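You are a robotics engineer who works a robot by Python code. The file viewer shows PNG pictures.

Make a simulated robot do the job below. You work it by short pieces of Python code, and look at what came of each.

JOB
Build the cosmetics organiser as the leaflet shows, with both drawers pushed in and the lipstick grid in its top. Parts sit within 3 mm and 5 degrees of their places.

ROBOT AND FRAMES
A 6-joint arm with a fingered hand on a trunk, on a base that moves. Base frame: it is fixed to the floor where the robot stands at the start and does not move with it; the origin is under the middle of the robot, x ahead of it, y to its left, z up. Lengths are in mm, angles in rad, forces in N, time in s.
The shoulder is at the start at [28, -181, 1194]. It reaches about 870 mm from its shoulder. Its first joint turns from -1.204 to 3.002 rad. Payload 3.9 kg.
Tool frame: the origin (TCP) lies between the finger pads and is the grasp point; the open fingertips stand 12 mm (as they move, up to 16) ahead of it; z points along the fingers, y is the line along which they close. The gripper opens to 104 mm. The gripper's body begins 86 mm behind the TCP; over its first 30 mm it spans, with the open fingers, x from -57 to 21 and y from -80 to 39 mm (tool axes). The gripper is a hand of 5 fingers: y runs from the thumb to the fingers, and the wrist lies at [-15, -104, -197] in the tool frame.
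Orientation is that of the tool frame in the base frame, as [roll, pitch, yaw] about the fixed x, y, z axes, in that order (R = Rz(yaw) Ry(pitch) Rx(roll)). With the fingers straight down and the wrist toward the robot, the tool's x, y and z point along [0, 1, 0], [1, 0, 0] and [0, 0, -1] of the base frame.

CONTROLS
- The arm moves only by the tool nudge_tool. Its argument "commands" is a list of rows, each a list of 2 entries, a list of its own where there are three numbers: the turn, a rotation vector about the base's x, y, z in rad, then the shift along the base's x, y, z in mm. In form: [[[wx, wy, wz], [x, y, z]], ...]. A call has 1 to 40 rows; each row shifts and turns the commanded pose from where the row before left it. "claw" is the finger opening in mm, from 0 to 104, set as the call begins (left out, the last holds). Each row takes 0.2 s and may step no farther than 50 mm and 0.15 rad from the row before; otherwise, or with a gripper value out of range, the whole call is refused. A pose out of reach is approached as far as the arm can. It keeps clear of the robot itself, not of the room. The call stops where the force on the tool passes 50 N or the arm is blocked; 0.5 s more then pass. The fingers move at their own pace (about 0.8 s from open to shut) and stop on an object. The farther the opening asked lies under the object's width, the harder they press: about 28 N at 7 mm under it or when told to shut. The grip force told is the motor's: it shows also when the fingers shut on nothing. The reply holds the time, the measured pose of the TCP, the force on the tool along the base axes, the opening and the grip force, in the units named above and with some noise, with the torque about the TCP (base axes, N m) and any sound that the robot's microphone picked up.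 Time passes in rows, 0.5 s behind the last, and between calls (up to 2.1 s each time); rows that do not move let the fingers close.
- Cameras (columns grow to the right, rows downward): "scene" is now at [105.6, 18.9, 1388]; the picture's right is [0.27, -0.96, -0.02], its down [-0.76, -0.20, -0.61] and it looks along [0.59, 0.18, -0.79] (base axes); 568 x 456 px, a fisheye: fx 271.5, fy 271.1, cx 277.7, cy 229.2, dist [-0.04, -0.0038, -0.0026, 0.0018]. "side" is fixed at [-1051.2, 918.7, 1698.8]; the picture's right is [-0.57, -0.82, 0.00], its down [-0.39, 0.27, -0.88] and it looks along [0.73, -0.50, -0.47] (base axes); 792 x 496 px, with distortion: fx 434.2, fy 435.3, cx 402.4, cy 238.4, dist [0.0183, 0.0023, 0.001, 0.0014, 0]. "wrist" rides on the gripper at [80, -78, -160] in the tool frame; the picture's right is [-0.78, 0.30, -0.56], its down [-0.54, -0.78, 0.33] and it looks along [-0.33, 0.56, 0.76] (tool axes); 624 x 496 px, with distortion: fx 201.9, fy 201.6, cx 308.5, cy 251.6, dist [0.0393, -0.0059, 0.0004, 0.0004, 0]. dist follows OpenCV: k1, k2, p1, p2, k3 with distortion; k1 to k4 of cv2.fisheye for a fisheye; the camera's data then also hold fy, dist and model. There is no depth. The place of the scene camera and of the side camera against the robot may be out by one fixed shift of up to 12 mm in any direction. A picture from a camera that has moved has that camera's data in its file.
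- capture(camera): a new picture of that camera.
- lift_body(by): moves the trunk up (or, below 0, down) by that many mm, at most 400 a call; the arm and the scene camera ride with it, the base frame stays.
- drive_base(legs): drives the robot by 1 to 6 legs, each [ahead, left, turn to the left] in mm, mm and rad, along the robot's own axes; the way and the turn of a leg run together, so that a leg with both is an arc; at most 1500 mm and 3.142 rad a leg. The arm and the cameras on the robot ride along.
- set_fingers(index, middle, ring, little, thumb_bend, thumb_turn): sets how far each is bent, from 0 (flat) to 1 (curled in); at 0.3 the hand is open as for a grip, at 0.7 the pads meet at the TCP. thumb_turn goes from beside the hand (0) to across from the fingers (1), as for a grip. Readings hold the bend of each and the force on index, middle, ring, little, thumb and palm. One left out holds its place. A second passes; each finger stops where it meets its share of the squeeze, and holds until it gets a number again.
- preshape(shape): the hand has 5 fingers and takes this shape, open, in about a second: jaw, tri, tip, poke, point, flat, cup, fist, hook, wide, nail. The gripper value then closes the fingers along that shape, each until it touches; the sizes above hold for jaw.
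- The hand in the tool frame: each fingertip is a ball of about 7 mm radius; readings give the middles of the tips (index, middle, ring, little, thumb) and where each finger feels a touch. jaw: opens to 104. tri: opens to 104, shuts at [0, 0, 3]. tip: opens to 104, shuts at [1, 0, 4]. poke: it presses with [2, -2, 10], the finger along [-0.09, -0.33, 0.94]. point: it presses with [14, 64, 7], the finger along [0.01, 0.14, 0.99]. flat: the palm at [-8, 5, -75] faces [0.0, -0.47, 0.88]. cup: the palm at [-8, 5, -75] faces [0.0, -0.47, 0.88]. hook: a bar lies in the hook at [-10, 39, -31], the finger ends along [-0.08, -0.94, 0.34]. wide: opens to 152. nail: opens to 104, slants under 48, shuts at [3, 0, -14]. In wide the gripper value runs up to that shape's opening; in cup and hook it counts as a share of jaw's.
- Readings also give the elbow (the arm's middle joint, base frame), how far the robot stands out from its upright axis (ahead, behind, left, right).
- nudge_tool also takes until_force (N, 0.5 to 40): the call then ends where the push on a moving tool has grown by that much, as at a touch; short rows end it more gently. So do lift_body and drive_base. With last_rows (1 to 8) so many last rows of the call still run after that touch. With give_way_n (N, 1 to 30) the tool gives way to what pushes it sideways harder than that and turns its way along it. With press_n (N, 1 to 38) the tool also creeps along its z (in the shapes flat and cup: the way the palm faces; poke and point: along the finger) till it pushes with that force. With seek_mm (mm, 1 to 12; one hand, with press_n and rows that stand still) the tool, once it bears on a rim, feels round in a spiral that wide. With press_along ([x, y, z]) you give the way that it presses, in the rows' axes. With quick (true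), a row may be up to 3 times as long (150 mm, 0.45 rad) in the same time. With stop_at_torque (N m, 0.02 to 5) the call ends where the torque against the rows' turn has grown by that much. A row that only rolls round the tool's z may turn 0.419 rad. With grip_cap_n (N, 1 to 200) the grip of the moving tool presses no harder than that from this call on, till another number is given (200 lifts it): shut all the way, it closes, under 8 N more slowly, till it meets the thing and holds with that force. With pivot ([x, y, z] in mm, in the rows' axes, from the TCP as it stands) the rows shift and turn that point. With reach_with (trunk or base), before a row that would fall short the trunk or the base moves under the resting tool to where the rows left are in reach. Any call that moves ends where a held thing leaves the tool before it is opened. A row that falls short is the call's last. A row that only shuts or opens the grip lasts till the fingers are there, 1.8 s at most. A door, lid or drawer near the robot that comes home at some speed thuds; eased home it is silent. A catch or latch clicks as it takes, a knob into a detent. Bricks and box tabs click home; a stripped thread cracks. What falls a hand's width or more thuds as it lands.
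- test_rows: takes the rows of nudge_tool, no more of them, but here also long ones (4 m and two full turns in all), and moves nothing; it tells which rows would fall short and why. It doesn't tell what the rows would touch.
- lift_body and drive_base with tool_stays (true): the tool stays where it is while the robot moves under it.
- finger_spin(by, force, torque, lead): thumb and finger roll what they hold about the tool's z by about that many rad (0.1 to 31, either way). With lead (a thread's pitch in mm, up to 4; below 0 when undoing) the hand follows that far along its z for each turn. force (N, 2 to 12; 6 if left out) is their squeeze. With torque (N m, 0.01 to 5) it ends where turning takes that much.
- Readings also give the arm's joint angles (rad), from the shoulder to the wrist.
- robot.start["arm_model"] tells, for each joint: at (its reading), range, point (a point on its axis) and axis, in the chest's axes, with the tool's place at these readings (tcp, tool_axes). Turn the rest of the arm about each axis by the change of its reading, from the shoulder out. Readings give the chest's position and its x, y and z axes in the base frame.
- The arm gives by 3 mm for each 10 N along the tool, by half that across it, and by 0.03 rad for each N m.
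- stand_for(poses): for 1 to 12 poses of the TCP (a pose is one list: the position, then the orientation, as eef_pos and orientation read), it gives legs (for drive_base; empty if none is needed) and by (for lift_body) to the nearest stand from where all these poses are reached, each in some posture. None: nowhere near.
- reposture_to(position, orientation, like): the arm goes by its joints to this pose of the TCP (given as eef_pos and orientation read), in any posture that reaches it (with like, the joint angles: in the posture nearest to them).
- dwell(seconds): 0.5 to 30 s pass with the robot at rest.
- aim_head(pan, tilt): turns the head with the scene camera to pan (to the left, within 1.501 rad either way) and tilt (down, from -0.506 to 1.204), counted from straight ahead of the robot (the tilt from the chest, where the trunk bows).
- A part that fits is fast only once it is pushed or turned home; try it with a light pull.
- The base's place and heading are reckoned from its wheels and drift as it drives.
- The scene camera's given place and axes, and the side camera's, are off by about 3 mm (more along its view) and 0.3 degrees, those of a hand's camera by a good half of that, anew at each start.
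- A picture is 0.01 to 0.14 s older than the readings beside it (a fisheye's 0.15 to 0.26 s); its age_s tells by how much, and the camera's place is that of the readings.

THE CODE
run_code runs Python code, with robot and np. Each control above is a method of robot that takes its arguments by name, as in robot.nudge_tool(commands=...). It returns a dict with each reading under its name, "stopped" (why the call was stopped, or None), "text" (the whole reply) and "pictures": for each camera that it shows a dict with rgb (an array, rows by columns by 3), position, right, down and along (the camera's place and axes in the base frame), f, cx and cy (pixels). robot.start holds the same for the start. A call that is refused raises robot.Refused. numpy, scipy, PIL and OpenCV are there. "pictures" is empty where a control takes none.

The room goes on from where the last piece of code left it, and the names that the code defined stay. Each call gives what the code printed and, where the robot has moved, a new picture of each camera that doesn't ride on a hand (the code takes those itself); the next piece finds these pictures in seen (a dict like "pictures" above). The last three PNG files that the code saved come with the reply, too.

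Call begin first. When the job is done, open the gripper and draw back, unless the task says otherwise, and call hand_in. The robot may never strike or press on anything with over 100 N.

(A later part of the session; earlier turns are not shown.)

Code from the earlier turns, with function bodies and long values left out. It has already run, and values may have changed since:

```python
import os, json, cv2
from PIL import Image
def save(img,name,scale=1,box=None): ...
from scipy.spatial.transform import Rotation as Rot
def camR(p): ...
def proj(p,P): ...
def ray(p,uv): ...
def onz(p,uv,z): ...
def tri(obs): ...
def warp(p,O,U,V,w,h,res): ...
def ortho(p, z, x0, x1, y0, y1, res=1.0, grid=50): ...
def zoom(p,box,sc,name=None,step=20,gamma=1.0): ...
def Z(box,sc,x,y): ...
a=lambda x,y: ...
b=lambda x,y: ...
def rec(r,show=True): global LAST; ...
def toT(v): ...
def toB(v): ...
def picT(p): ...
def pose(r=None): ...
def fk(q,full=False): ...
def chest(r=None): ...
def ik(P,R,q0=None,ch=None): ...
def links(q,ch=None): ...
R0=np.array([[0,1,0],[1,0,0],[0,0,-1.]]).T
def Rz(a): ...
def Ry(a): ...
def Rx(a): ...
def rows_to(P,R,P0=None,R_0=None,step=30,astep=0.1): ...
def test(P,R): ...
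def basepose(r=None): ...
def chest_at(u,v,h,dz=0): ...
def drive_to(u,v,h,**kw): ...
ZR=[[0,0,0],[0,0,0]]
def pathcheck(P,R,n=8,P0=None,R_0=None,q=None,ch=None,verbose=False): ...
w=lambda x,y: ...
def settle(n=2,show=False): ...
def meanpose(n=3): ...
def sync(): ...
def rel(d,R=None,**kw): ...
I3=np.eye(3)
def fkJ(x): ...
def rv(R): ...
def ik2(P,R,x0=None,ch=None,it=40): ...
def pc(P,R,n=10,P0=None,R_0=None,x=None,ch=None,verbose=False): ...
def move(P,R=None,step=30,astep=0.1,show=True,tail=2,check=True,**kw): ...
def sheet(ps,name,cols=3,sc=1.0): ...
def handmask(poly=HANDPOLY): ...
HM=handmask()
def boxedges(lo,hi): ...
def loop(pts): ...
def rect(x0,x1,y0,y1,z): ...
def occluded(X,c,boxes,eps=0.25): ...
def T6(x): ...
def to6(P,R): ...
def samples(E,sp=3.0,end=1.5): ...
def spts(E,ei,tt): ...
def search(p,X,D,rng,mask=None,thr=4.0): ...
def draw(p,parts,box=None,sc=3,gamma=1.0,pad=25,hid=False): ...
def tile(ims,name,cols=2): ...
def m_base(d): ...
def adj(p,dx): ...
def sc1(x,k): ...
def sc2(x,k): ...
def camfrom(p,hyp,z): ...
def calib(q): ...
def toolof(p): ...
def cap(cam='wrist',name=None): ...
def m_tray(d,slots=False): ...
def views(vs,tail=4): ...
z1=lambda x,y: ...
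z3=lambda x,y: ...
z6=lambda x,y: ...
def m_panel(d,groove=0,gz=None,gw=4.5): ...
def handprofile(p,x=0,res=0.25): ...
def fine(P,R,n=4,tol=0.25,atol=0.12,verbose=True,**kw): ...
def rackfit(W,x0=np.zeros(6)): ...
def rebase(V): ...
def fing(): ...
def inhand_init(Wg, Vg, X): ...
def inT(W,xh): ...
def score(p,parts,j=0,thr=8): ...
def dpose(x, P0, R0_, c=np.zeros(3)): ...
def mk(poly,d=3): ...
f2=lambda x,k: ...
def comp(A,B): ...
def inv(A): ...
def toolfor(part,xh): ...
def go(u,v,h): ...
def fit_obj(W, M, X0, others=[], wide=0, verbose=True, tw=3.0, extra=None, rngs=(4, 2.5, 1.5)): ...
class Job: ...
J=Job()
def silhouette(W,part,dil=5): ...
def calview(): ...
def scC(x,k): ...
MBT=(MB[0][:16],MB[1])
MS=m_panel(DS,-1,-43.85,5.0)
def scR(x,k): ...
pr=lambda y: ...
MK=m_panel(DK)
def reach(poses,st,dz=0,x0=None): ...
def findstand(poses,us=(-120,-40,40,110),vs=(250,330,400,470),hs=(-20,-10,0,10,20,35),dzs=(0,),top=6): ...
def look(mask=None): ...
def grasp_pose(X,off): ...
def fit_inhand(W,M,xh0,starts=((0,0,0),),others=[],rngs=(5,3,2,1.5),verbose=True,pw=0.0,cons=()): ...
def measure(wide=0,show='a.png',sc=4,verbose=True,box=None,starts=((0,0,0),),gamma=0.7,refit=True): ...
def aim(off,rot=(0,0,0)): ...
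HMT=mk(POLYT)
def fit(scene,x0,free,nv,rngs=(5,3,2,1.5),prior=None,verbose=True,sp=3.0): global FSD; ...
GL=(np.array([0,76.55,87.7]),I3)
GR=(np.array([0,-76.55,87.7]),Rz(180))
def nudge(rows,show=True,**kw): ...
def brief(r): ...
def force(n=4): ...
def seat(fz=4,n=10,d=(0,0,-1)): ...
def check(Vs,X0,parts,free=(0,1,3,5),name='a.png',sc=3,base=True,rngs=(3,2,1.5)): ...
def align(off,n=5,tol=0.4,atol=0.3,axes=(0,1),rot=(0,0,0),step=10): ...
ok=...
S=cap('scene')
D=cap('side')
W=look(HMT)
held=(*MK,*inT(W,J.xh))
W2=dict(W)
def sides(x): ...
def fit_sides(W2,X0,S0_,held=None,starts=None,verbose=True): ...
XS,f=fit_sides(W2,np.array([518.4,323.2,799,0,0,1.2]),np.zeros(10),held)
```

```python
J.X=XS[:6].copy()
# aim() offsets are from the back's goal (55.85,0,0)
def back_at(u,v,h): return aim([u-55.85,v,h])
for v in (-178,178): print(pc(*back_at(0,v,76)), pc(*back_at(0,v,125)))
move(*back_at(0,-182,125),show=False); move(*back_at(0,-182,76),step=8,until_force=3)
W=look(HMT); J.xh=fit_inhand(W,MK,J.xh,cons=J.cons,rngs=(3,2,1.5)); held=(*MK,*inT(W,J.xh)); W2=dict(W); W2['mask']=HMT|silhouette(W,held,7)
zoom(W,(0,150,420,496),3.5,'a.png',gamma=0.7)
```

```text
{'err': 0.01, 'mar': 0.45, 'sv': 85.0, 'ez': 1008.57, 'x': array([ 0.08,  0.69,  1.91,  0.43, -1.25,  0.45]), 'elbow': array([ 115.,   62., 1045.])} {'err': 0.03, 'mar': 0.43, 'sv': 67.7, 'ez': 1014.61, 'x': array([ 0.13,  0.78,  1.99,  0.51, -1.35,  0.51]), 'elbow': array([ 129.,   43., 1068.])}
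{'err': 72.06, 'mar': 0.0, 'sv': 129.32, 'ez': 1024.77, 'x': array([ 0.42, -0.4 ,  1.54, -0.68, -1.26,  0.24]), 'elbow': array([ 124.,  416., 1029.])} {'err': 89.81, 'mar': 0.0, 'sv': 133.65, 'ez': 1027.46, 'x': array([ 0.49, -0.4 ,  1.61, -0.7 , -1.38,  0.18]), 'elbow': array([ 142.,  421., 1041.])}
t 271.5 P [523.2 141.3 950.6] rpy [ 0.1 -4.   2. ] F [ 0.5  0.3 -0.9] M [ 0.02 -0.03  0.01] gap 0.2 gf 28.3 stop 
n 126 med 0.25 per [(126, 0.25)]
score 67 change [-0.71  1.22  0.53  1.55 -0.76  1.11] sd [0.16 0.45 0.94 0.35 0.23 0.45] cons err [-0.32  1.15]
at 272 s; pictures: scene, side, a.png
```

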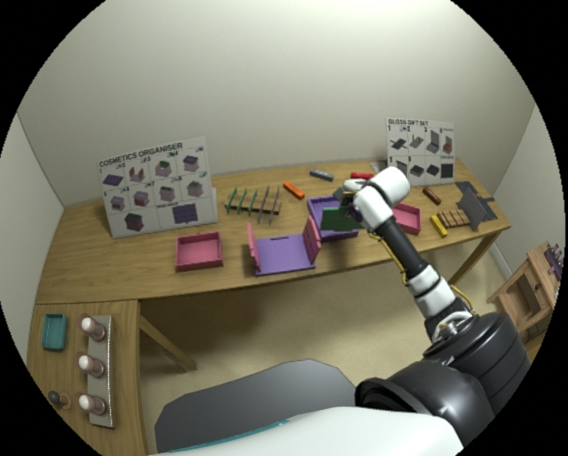

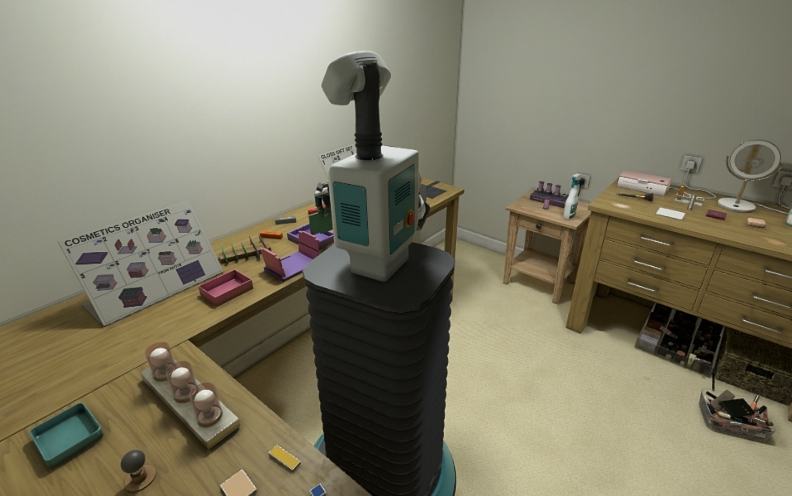

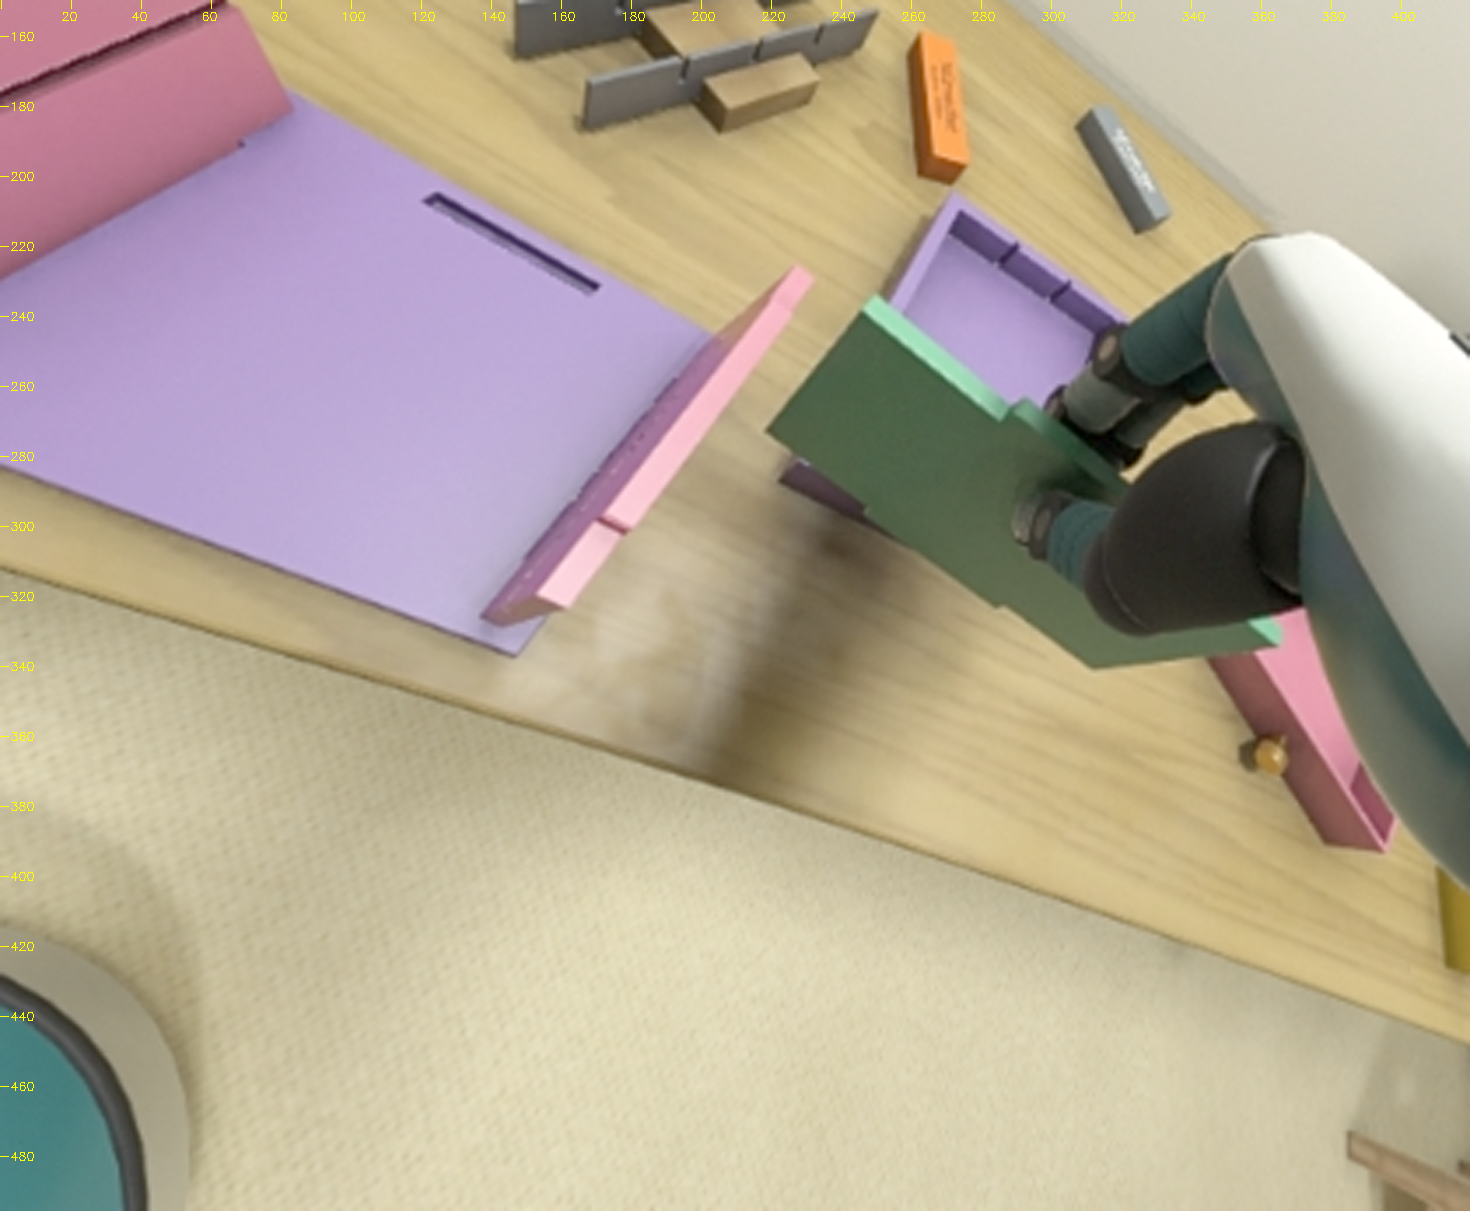

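```python
fing(); print(LAST['touch'])
J.xh=fit_inhand(W,MK,np.array([0,0,-12.6,176.5,0,180.]),[(0,0,5),(0,0,9),(0,0,12),(3,0,9),(-3,0,9)],cons=J.cons); print(J.xh)
for i in range(3):
    rec(robot.dwell(seconds=2),False); W=look(HMT); J.xh=fit_inhand(W,MK,J.xh,cons=J.cons,rngs=(3,2,1.5),verbose=False); print(J.xh); fing(); print(LAST['touch'])
Image.fromarray(draw(W,[(*MK,*inT(W,J.xh))],sc=6,gamma=.7)).save('a.png')
```

```text
tips [[7.1, 8.4, 3.7], [-7.9, 6.8, 3.7], [-24.8, -4.0, -64.8], [-37.1, -5.0, -70.6], [1.1, -8.6, 2.2]] ff [12.6, 12.0, 0.1, 0.1, 24.6, 0.1] bend [0.69, 0.7, 1.0, 1.0, 0.69, 1.0]
[[7.2, 4.0, 3.9], [-7.2, 0.9, 3.0], None, None, [-0.4, -3.4, 3.0]]
n 164 med 0.06 per [(164, 0.06)]
score 142 change [-0.26  0.    0.2   0.99 -1.06  8.32] sd [0.12 0.21 0.42 0.12 0.19 0.14] cons err [0.94 0.62]
[  -0.05    0.24  -12.39  175.59    1.13 -171.69]
[  -0.82    0.17  -13.27  174.57    0.55 -172.77]
tips [[8.2, 7.0, 3.6], [-9.1, 7.4, 4.1], [-24.8, -4.0, -64.8], [-37.1, -5.0, -70.6], [0.2, -8.1, 1.7]] ff [12.1, 13.0, 0.0, 0.0, 25.1, 0.0] bend [0.7, 0.7, 1.0, 1.0, 0.69, 1.0]
[[7.7, 3.3, 2.1], [-8.2, 3.3, 2.8], None, None, [0.7, -3.1, 3.1]]
[  -1.47    0.46  -13.01  174.18    0.77 -173.9 ]
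tips [[6.3, 6.7, 5.1], [-9.7, 7.1, 3.2], [-24.8, -4.0, -64.8], [-37.1, -5.0, -70.6], [-0.9, -7.8, 2.0]] ff [13.6, 12.0, 0.0, 0.1, 25.5, 0.0] bend [0.7, 0.7, 1.0, 1.0, 0.69, 1.0]
[[7.3, 2.8, 3.2], [-10.2, 3.3, 3.2], None, None, [-1.1, -3.0, 3.3]]
[  -1.68    0.1   -12.99  174.08    0.71 -174.28]
tips [[6.3, 6.7, 5.1], [-9.7, 7.1, 3.2], [-24.8, -4.0, -64.8], [-37.1, -5.0, -70.6], [-0.9, -7.8, 2.0]] ff [13.1, 11.9, 0.0, 0.1, 24.8, 0.1] bend [0.7, 0.7, 1.0, 1.0, 0.69, 1.0]
[[7.0, 3.1, 3.0], [-9.6, 3.4, 2.6], None, None, [-0.4, -3.4, 1.9]]
at 278 s; pictures: scene, side, a.png
```

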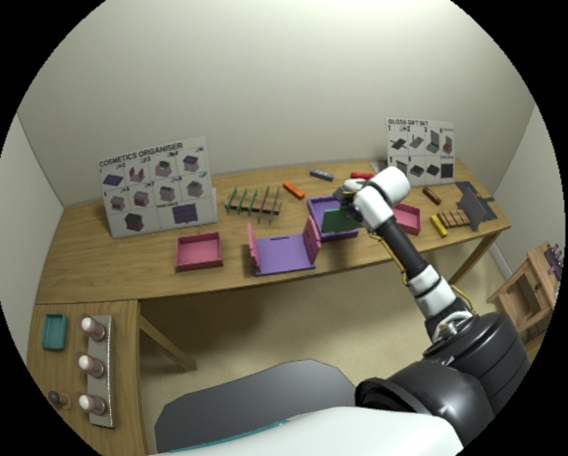

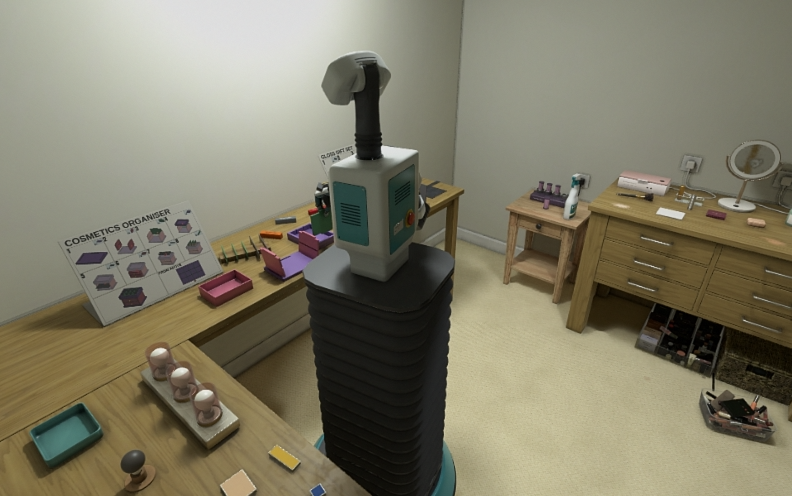

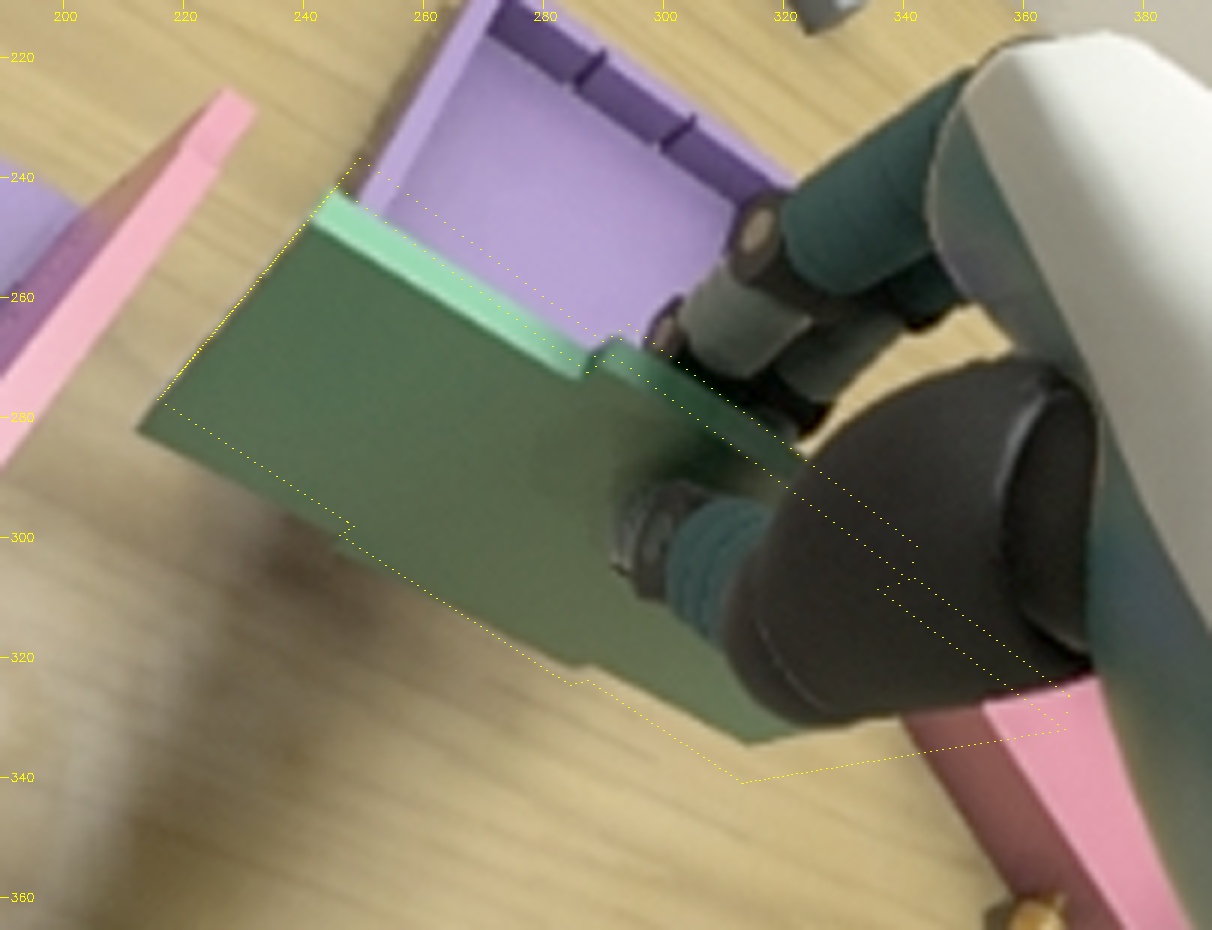

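```python
def coarse_inhand(W,M,xh0,yaws=np.arange(-14,14.1,1),tilts=np.arange(-6,6.1,1),others=[],top=2):
    P,R=toolof(W); p0,r0=T6(xh0); E,Bx=M
    ei,tt=samples(E,4); X,D=spts(E,ei,tt); ok=~occluded(X,r0.T@(R.T@(W['position']-P)-p0),Bx)
    Xw=(X@r0.T+p0)@R.T+P
    for (_,B2,P2,R2) in others: ok&=~occluded((Xw-P2)@R2,R2.T@(W['position']-P2),B2)
    X=X[ok]@r0.T+p0; D=D[ok]@r0.T
    g=cv2.GaussianBlur(W['rgb'].astype(np.float32),(0,0),1.0); gx=cv2.Sobel(g,-1,1,0); gy=cv2.Sobel(g,-1,0,1); mask=W.get('mask',HM); out=[]
    for a_ in yaws:
        for b_ in tilts:
            dR=Rot.from_rotvec(np.radians([b_,0,a_])).as_matrix(); Xr=(X@dR.T)@R.T+P; uv=proj(W,Xr); t=proj(W,Xr+(D@dR.T)@R.T)-uv; t/=np.linalg.norm(t,axis=1)[:,None]+1e-9
            uv=uv.round().astype(int); k=(uv[:,0]>0)&(uv[:,0]<624)&(uv[:,1]>0)&(uv[:,1]<496); uv=uv[k]; t=t[k]
            v=np.linalg.norm(-gx[uv[:,1],uv[:,0]]*t[:,1:2]+gy[uv[:,1],uv[:,0]]*t[:,0:1],axis=1)
            out.append(((np.minimum(v,100)*(mask[uv[:,1],uv[:,0]]==0)).sum(),(b_,0,a_)))
    out.sort(key=lambda o:-o[0]); return [o[1] for o in out[:top]]
XHK=np.array([-0.4,0.1,-12.6,176.3,0,180.])
def track(W,M,xh0,cons,others=[],verbose=False):
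    return fit_inhand(W,M,xh0,starts=coarse_inhand(W,M,xh0,others=others),others=others,cons=cons,rngs=(3,2,1.5),verbose=verbose,pw=0.02)
def xp(xh): x=np.array(xh).copy(); x[3]=x[3]%360-180; x[5]=x[5]%360-180; return x.round(2)
for i in range(8):
    W=look(HMT); print(LAST['clock'],xp(track(W,MK,XHK,J.cons))); settle(1)
rel([0,0,10],show=False,tail=0)
for i in range(5):
    W=look(HMT); print(LAST['clock'],xp(track(W,MK,XHK,J.cons))); settle(1)
```

```text
277.5 [ -1.14   1.02 -12.45  -6.4    0.13  -0.16]
277.8 [ -1.13   1.09 -12.35  -6.43   0.15  -0.15]
278.1 [ -1.11   1.06 -12.37  -6.41   0.16  -0.14]
278.4 [ -1.14   1.02 -12.43  -6.39   0.12  -0.14]
278.7 [ -1.15   1.09 -12.34  -6.43   0.13  -0.16]
279.0 [ -1.11   1.09 -12.35  -6.42   0.16  -0.15]
279.3 [ -1.11   1.07 -12.38  -6.42   0.15  -0.15]
279.6 [ -1.11   1.09 -12.35  -6.43   0.16  -0.16]
280.8 [ -1.76  -0.8  -12.4   -2.8   -1.18  -9.21]
281.3 [ -1.18   0.24 -12.61  -4.91  -0.13  -4.26]
282.0 [ -1.52   0.34 -12.52  -4.87   0.91  -1.55]
282.8 [ -0.3    1.67 -12.91  -6.25  -2.7   -1.83]
283.1 [  0.57  -2.05 -12.23   0.07  -0.28  -0.75]
at 283 s; pictures: scene, side
```

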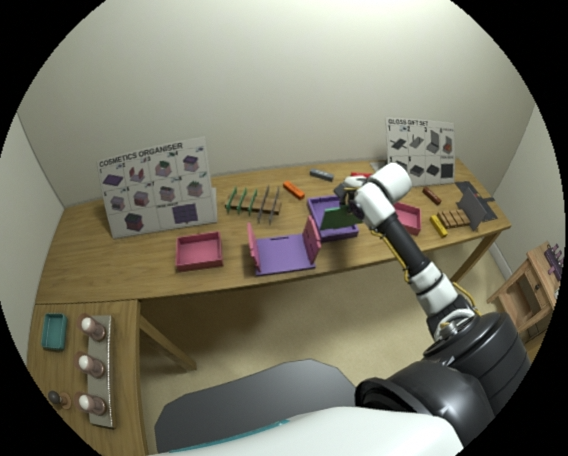

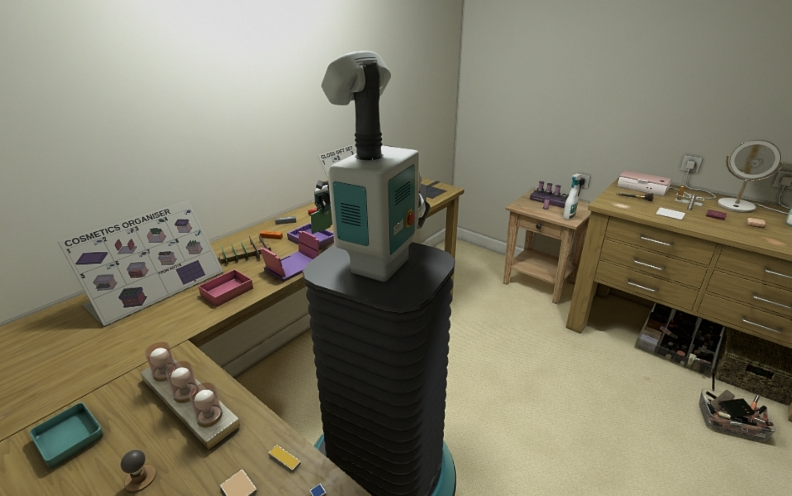

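```python
move([505,120,960],Rz(0)@Ry(-4)@R0,show=False)
move([505,120,885],step=10,show=False)
move([505,120,855],step=2,until_force=3); print(force())
nudge([ZR]*5,grip_cap_n=12); fing(); print(LAST['touch'])
rel([0,0,12],step=4,show=False,tail=0)
def series(n=5,M=None,xh0=None):
    for i in range(n):
        W=look(J.mask); print(LAST['clock'],xp(track(W,M or J.M,XHK if xh0 is None else xh0,J.cons)),LAST['finger_gap'],LAST['grasp_force']); settle(2)
series()
rel([0,0,20],step=20,show=False,tail=0); series(4)
```

```text
t 290.5 P [506.6 120.2 863.8] rpy [ 0.1 -4.   0. ] F [-0.1 -0.5  1.1] M [ 0.03 -0.01  0.02] gap 1.2 gf 28.0 stop stopped in row 14: the force on the tool changed by as much as was ask
[-0.78 -0.19  0.5 ]
t 292.5 P [506.6 120.3 864. ] rpy [ 0.1 -4.   0. ] F [-0.  -0.1 -0.2] M [-0.04  0.04 -0.02] gap 1.3 gf 12.2 stop 
tips [[8.7, 4.9, 2.5], [-8.2, 8.1, 4.3], [-24.8, -4.0, -64.8], [-37.1, -5.0, -70.6], [-3.8, -8.8, 2.6]] ff [4.2, 7.1, 0.0, 0.1, 11.3, 0.0] bend [0.71, 0.69, 1.0, 1.0, 0.69, 1.0]
[[8.0, 0.5, 3.1], [-8.9, 4.6, 3.3], None, None, [-2.6, -3.8, 3.1]]
293.5 [ -0.97  -1.55 -12.99  -6.07   0.89  -6.22] 0.9 12.1
294.1 [ -1.46  -1.32 -12.66  -6.29  -0.15  -3.96] 1.0 11.7
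294.8 [ -1.05   1.14 -12.63  -6.61  -0.71  -5.63] 1.0 12.2
295.3 [ -0.96   3.47 -11.86 -10.16   1.23   2.3 ] 0.9 12.2
295.8 [ -0.97   3.52 -11.75 -10.21   1.21   2.27] 0.9 12.0
297.0 [ -0.27  -1.26 -12.15  -2.75   1.56   1.59] 0.9 12.0
297.7 [ -0.26  -1.22 -12.11  -2.84   1.56   1.6 ] 1.0 12.0
298.4 [ -0.19  -0.75 -12.07  -3.64   3.3    6.83] 1.6 11.9
298.9 [ -0.3   -0.9  -11.99  -3.41   2.79   6.14] 1.1 11.6
at 299 s; pictures: scene, side
```

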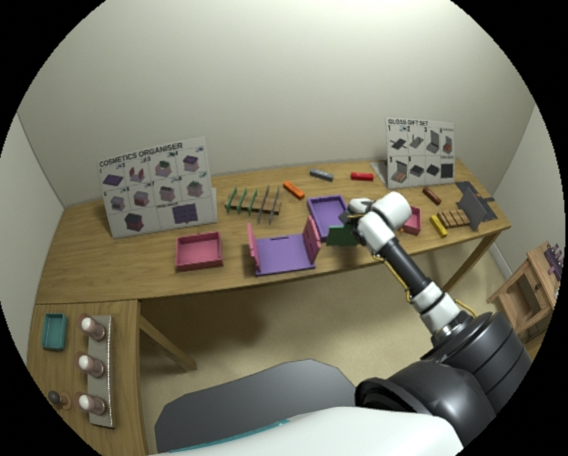

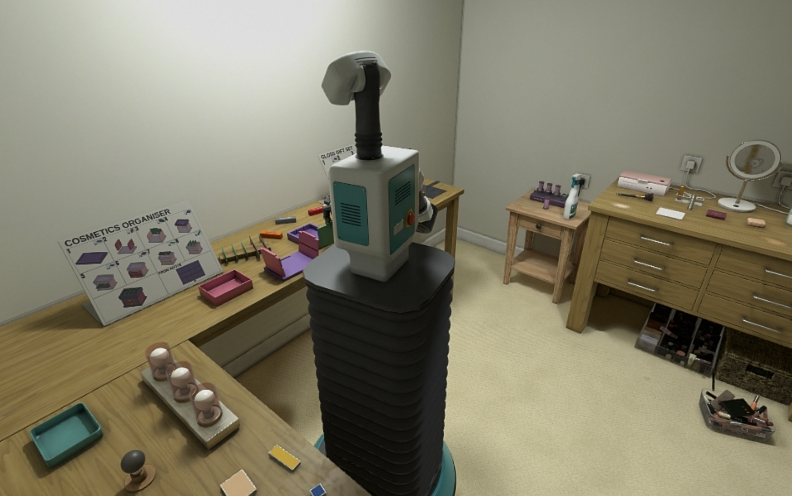

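```python
move([505,120,872],step=10,show=False)
move([505,120,858],step=1.5,until_force=3); print(force())
nudge([ZR]*3,grip_cap_n=200,show=False); fing()
r=rec(robot.set_fingers(index=0.7,middle=0.7,thumb_bend=0.7,thumb_turn=1.0)); fing(); print(LAST.get('touch'),LAST['shape'])
series(3)
```

```text
t 302.7 P [507.2 119.6 863.6] rpy [ 0.1 -3.9  0. ] F [-0.1 -0.2  0.1] M [0.   0.01 0.01] gap 1.9 gf 12.1 stop stopped in row 9: the force on the tool changed by as much as was aske
[ 0.08  0.29 -0.4 ]
tips [[8.4, 6.9, 4.6], [-8.8, 6.6, 4.3], [-24.8, -4.0, -64.8], [-37.1, -5.0, -70.6], [-0.7, -7.3, 1.8]] ff [12.4, 12.5, 0.1, 0.0, 24.8, 0.0] bend [0.7, 0.7, 1.0, 1.0, 0.69, 1.0]
t 305.5 P [506.8 119.4 864.8] rpy [ 0.1 -3.9  0. ] F [ 0.3 -0.1  0.8] M [0.01 0.01 0.  ] gap 3.6 gf 3.9 stop 
tips [[5.0, 9.4, 3.9], [-12.3, 5.7, 4.5], [-24.8, -4.0, -64.8], [-37.1, -5.0, -70.6], [1.4, -8.9, 3.4]] ff [2.6, 1.3, 0.1, 0.0, 4.0, 0.1] bend [0.68, 0.7, 1.0, 1.0, 0.7, 1.0]
[[5.7, 2.8, 4.8], [-10.4, 1.4, 3.2], None, None, [0.3, -3.6, 5.2]] fingers
305.5 [ -1.64  -0.39 -11.31  -4.82   0.53   6.72] 3.6 3.9
306.0 [ -1.77  -0.7  -11.62  -3.94   0.48   8.99] 3.4 4.3
306.5 [ -1.74  -0.71 -11.65  -3.93   0.52   9.03] 3.4 3.6
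at 307 s; pictures: scene, side
```

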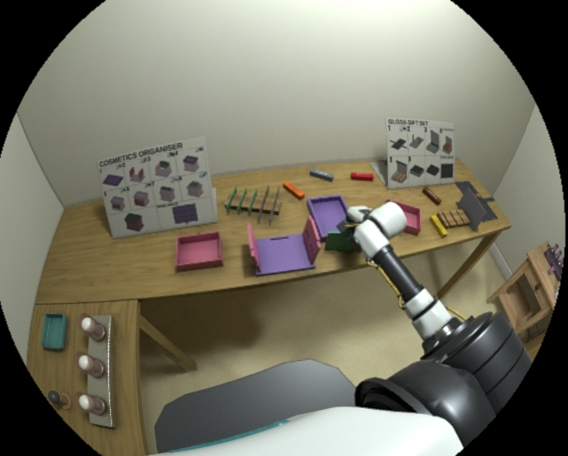

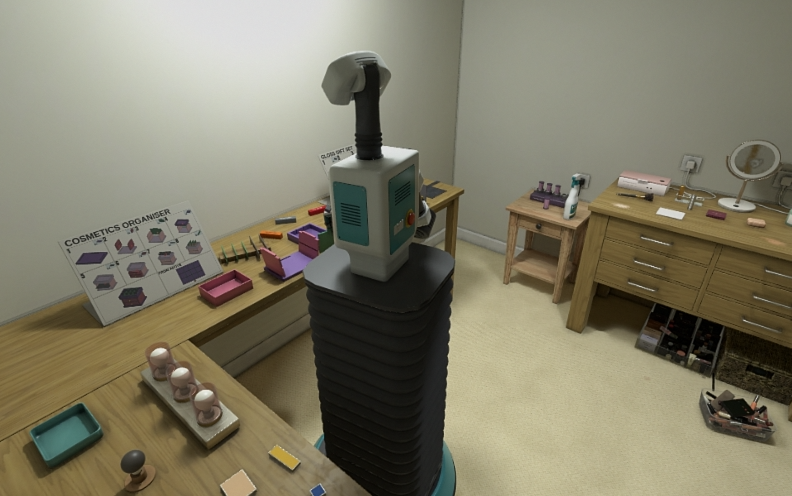

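```python
r=rec(robot.set_fingers(index=0.76,middle=0.75,thumb_bend=0.75)); fing(); print(LAST.get('touch'))
series(2)
rel([0,0,10],step=4,show=False,tail=0); series(3)
rel([0,0,20],step=20,show=False,tail=0); series(3)
rel([0,-20,0],step=20,show=False,tail=0); series(3); fing()
```

```text
t 307.9 P [506.7 119.4 864.2] rpy [ 0.1 -3.9  0. ] F [ 0.   0.5 -0.6] M [0.02 0.03 0.01] gap 2.8 gf 12.0 stop 
tips [[7.2, 7.2, 3.4], [-10.0, 6.0, 2.1], [-24.8, -4.0, -64.8], [-37.1, -5.0, -70.6], [1.3, -8.9, 2.2]] ff [5.6, 6.8, 0.0, 0.0, 12.3, 0.0] bend [0.69, 0.71, 1.0, 1.0, 0.68, 1.0]
[[6.4, 2.6, 4.2], [-9.1, 1.0, 2.6], None, None, [-0.1, -4.0, 3.1]]
307.9 [ -0.33  -0.91 -13.78  -6.46   0.84   7.05] 2.8 12.0
308.4 [ -0.37   0.3  -12.77  -5.4    2.86   7.33] 2.8 11.7
309.8 [ -0.47   1.21 -13.07  -8.89   2.97   6.06] 2.8 12.6
310.3 [ -0.48   1.28 -12.92  -8.94   2.92   6.05] 2.8 12.4
310.8 [ -0.47   1.3  -12.89  -8.92   2.95   6.06] 2.8 12.5
311.9 [ -0.48   0.23 -12.91  -5.29   2.87   7.15] 2.8 12.6
312.4 [ -0.49   0.26 -12.91  -5.39   2.74   7.17] 2.8 12.5
312.9 [ -0.51   0.26 -12.89  -5.4    2.74   7.17] 2.8 12.8
314.2 [ -0.48   0.32 -12.81  -5.44   2.72   7.11] 2.8 13.0
314.8 [ -0.49   0.33 -12.79  -5.45   2.73   7.11] 2.8 12.6
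315.3 [ -0.48   0.33 -12.78  -5.45   2.73   7.11] 2.8 12.6
tips [[7.2, 7.2, 3.4], [-10.0, 6.0, 2.1], [-24.8, -4.0, -64.8], [-37.1, -5.0, -70.6], [1.3, -8.9, 2.2]] ff [5.7, 6.9, 0.0, 0.0, 12.4, 0.0] bend [0.69, 0.71, 1.0, 1.0, 0.68, 1.0]
at 316 s; pictures: scene, side
```

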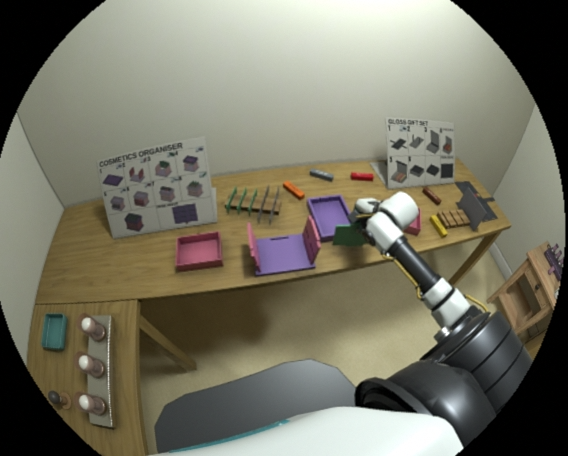

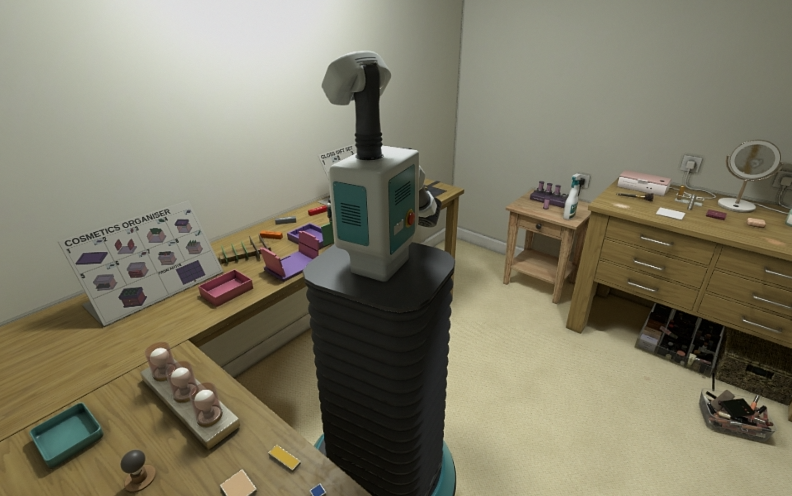

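```python
XHK=np.array([-0.48,0.33,-12.8,174.55,2.73,-172.9]); J.xh=XHK.copy()
def state(show=None):
    global XS
    W=look(J.mask); J.xh=track(W,MK,XHK,J.cons); held=(*MK,*inT(W,J.xh)); W2=dict(W); W2['mask']=J.mask|silhouette(W,held,7)
    XS,f=fit_sides(W2,J.X,np.zeros(10),held,verbose=False); J.X=XS[:6].copy()
    p=comp(inv(T6(J.X)),inT(W,J.xh)); print('xh',xp(J.xh),'panel bottom mid',(p[0]+p[1]@[0,0,-87.7]).round(1))
    if show: Image.fromarray(draw(W,f(XS,0)[1][:3]+[held],sc=3.5,gamma=.7)).save(show)
move([515,125,950],step=15,show=False)
move(*back_at(0,-180,76),step=8,until_force=3,show=False); state('a.png')
```

```text
X [516.85 322.17 795.63  -0.02   0.01   1.12] left [  1.46   2.45   2.14 -12.22  -0.13] right [ 0.12 -0.25  0.11  9.47  0.03]
xh [ -0.57   0.4  -12.72  -5.65   2.72   6.99] panel bottom mid [   1.5 -178.2   78.9]
at 319 s; pictures: scene, side, a.png
```

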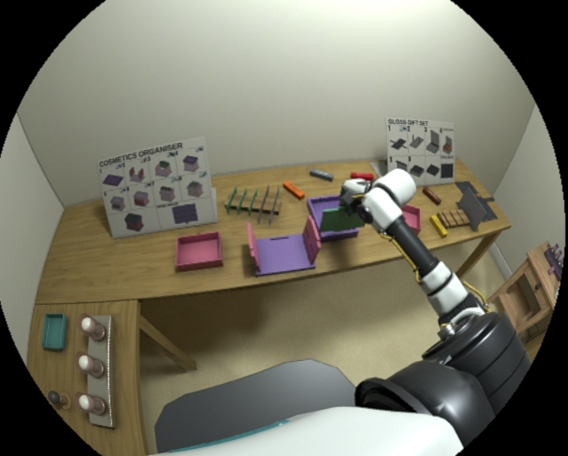

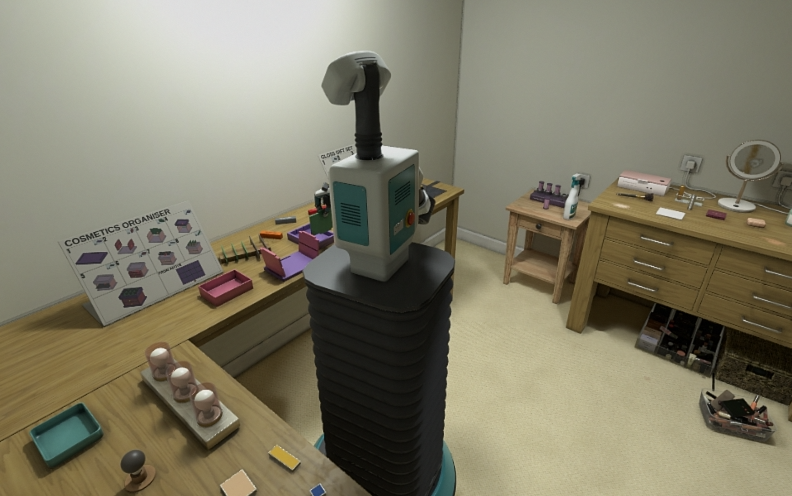

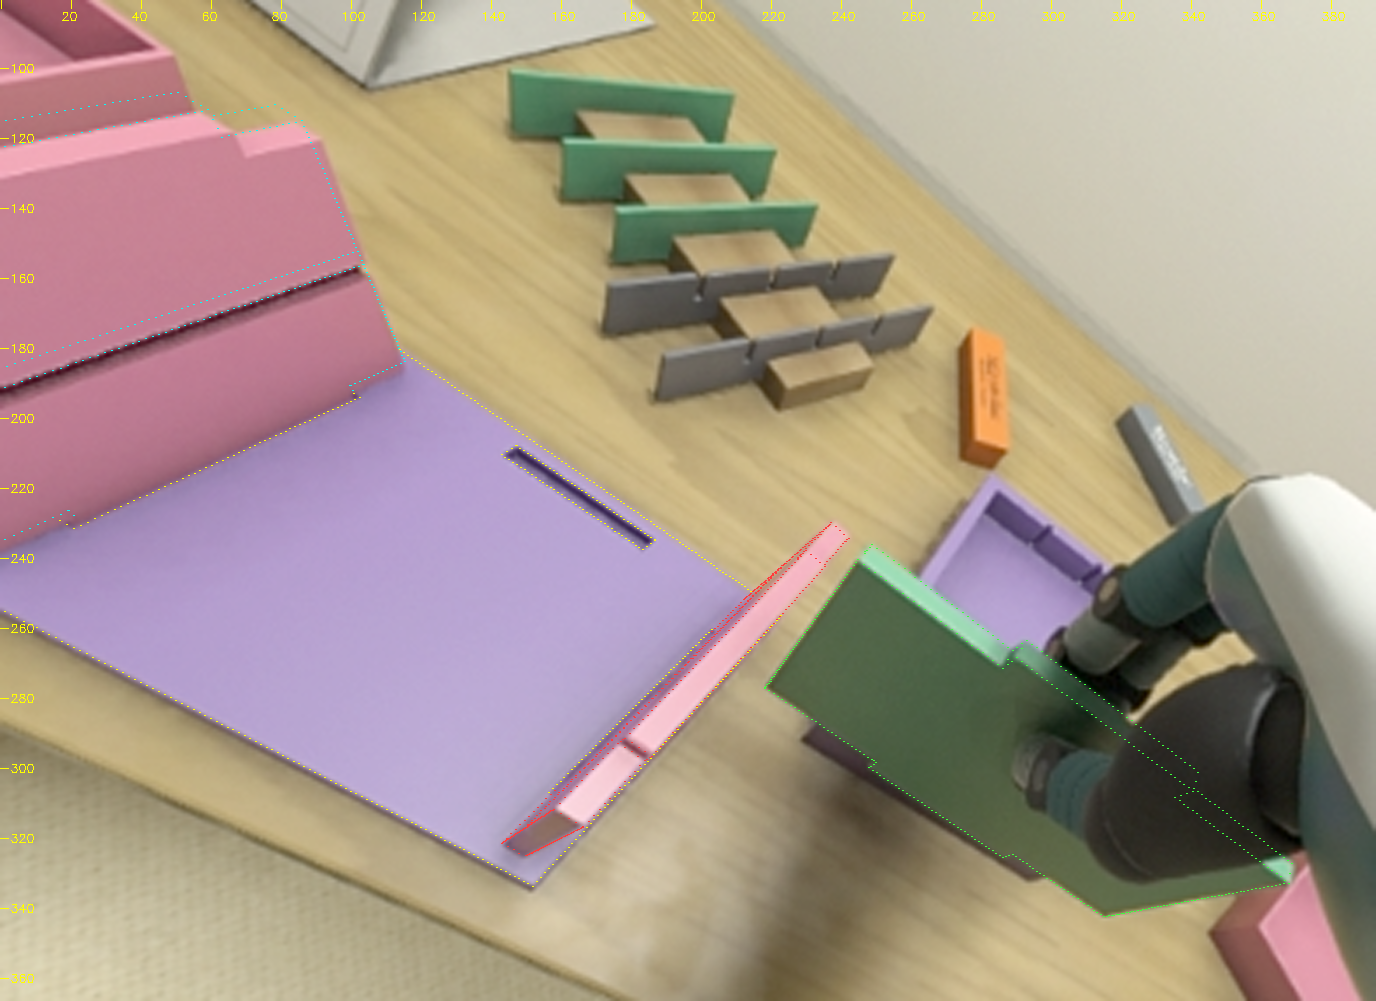

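```python
rel([0,8,0],step=2,show=False,tail=0)
rel([0,12,0],step=0.4,show=False,tail=4); state('a.png')
```

```text
X [516.74 321.65 796.76   0.     0.01   1.19] left [-0.23  0.54  1.48 -9.18 -0.18] right [ 0.17 -0.56 -0.27 -0.13 -0.1 ]
xh [ -0.66   0.48 -12.54  -5.71   2.75   7.  ] panel bottom mid [   2.  -157.8   77.7]
at 327 s; pictures: scene, side, a.png
```

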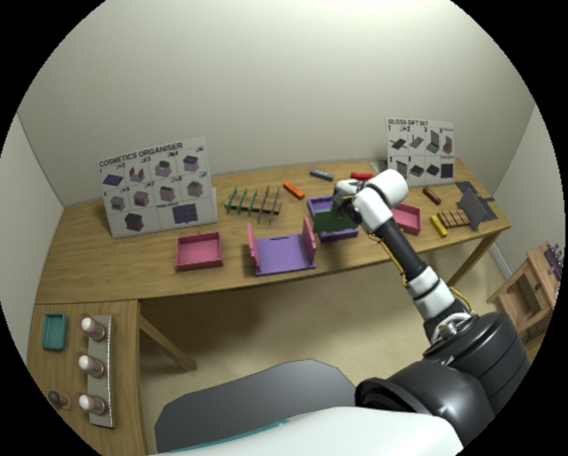

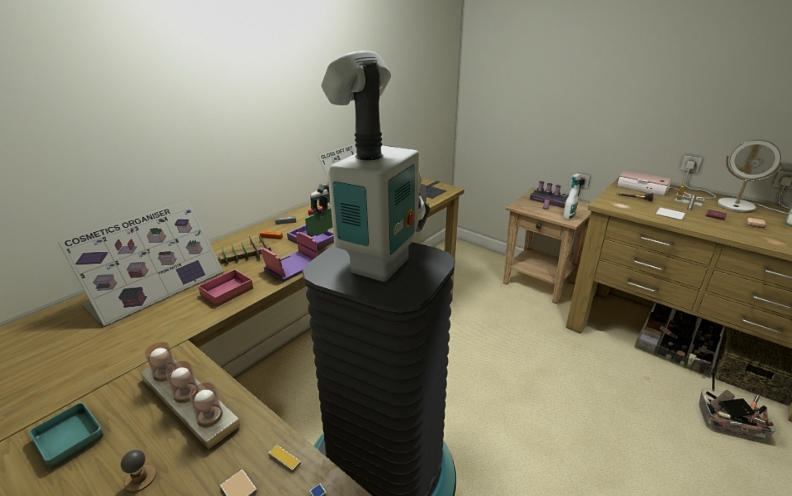

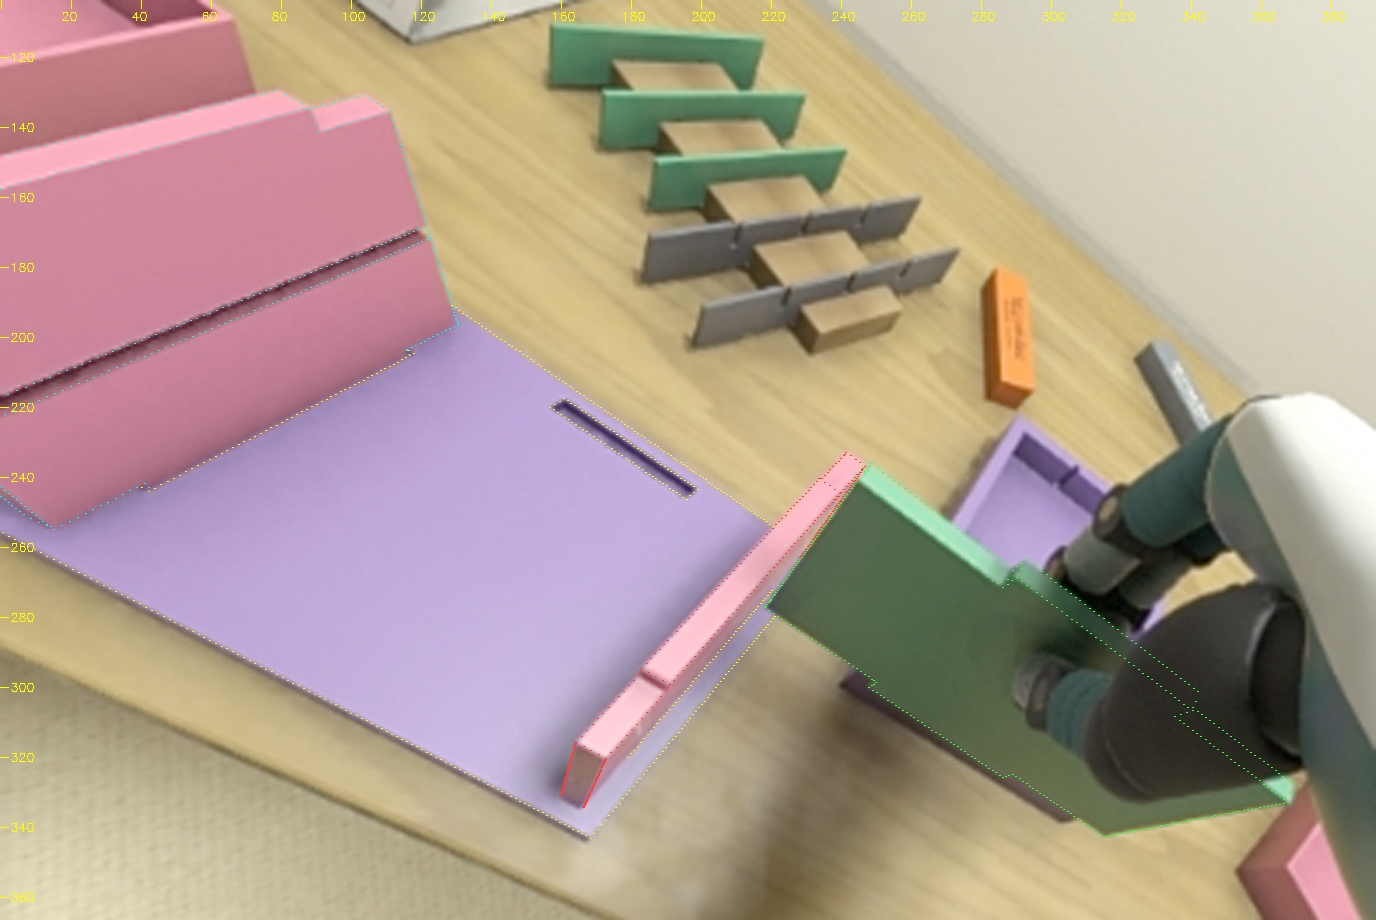

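```python
rel([0,-8,0],step=4,show=False,tail=0); rel([0,0,55],step=10,show=False,tail=0)
def back_par(v,h): return toolfor(comp(T6(J.X),(np.array([0,v,h+87.7]),I3)),J.xh)
move(*back_at(0,0,130),show=False,tail=0)
print(pc(*back_par(112,130)))
move(*back_par(112,130),show=False); state()
print(pc(*back_par(112,76)))
move(*back_par(112,76),step=8,until_force=3,show=False); state('a.png')
```

```text
{'err': 0.03, 'mar': 0.04, 'sv': 103.79, 'ez': 997.35, 'x': array([ 0.75,  0.09,  1.44,  0.92, -1.97, -1.04]), 'elbow': array([ 259.,  286., 1074.])}
X [515.45 320.37 796.01   0.02   0.03   1.36] left [-0.77  0.72  1.09 -9.66 -0.22] right [ -0.37   0.27  -0.1  -17.6   -0.5 ]
xh [ -0.67   0.36 -12.84  -5.75   2.86   6.39] panel bottom mid [  2.4 113.  131. ]
{'err': 0.1, 'mar': 0.05, 'sv': 105.53, 'ez': 1060.58, 'x': array([ 0.69,  0.09,  1.36,  0.87, -1.87, -1.14]), 'elbow': array([ 245.,  285., 1061.])}
X [516.16 320.05 796.61   0.02   0.02   1.22] left [-0.91  0.66  1.33 -9.72 -0.2 ] right [  0.   0.  -0. -18.   0.]
xh [ -0.63   0.4  -12.77  -5.65   2.91   6.42] panel bottom mid [ -1.4 112.8  75.3]
at 338 s; pictures: scene, side, a.png
```

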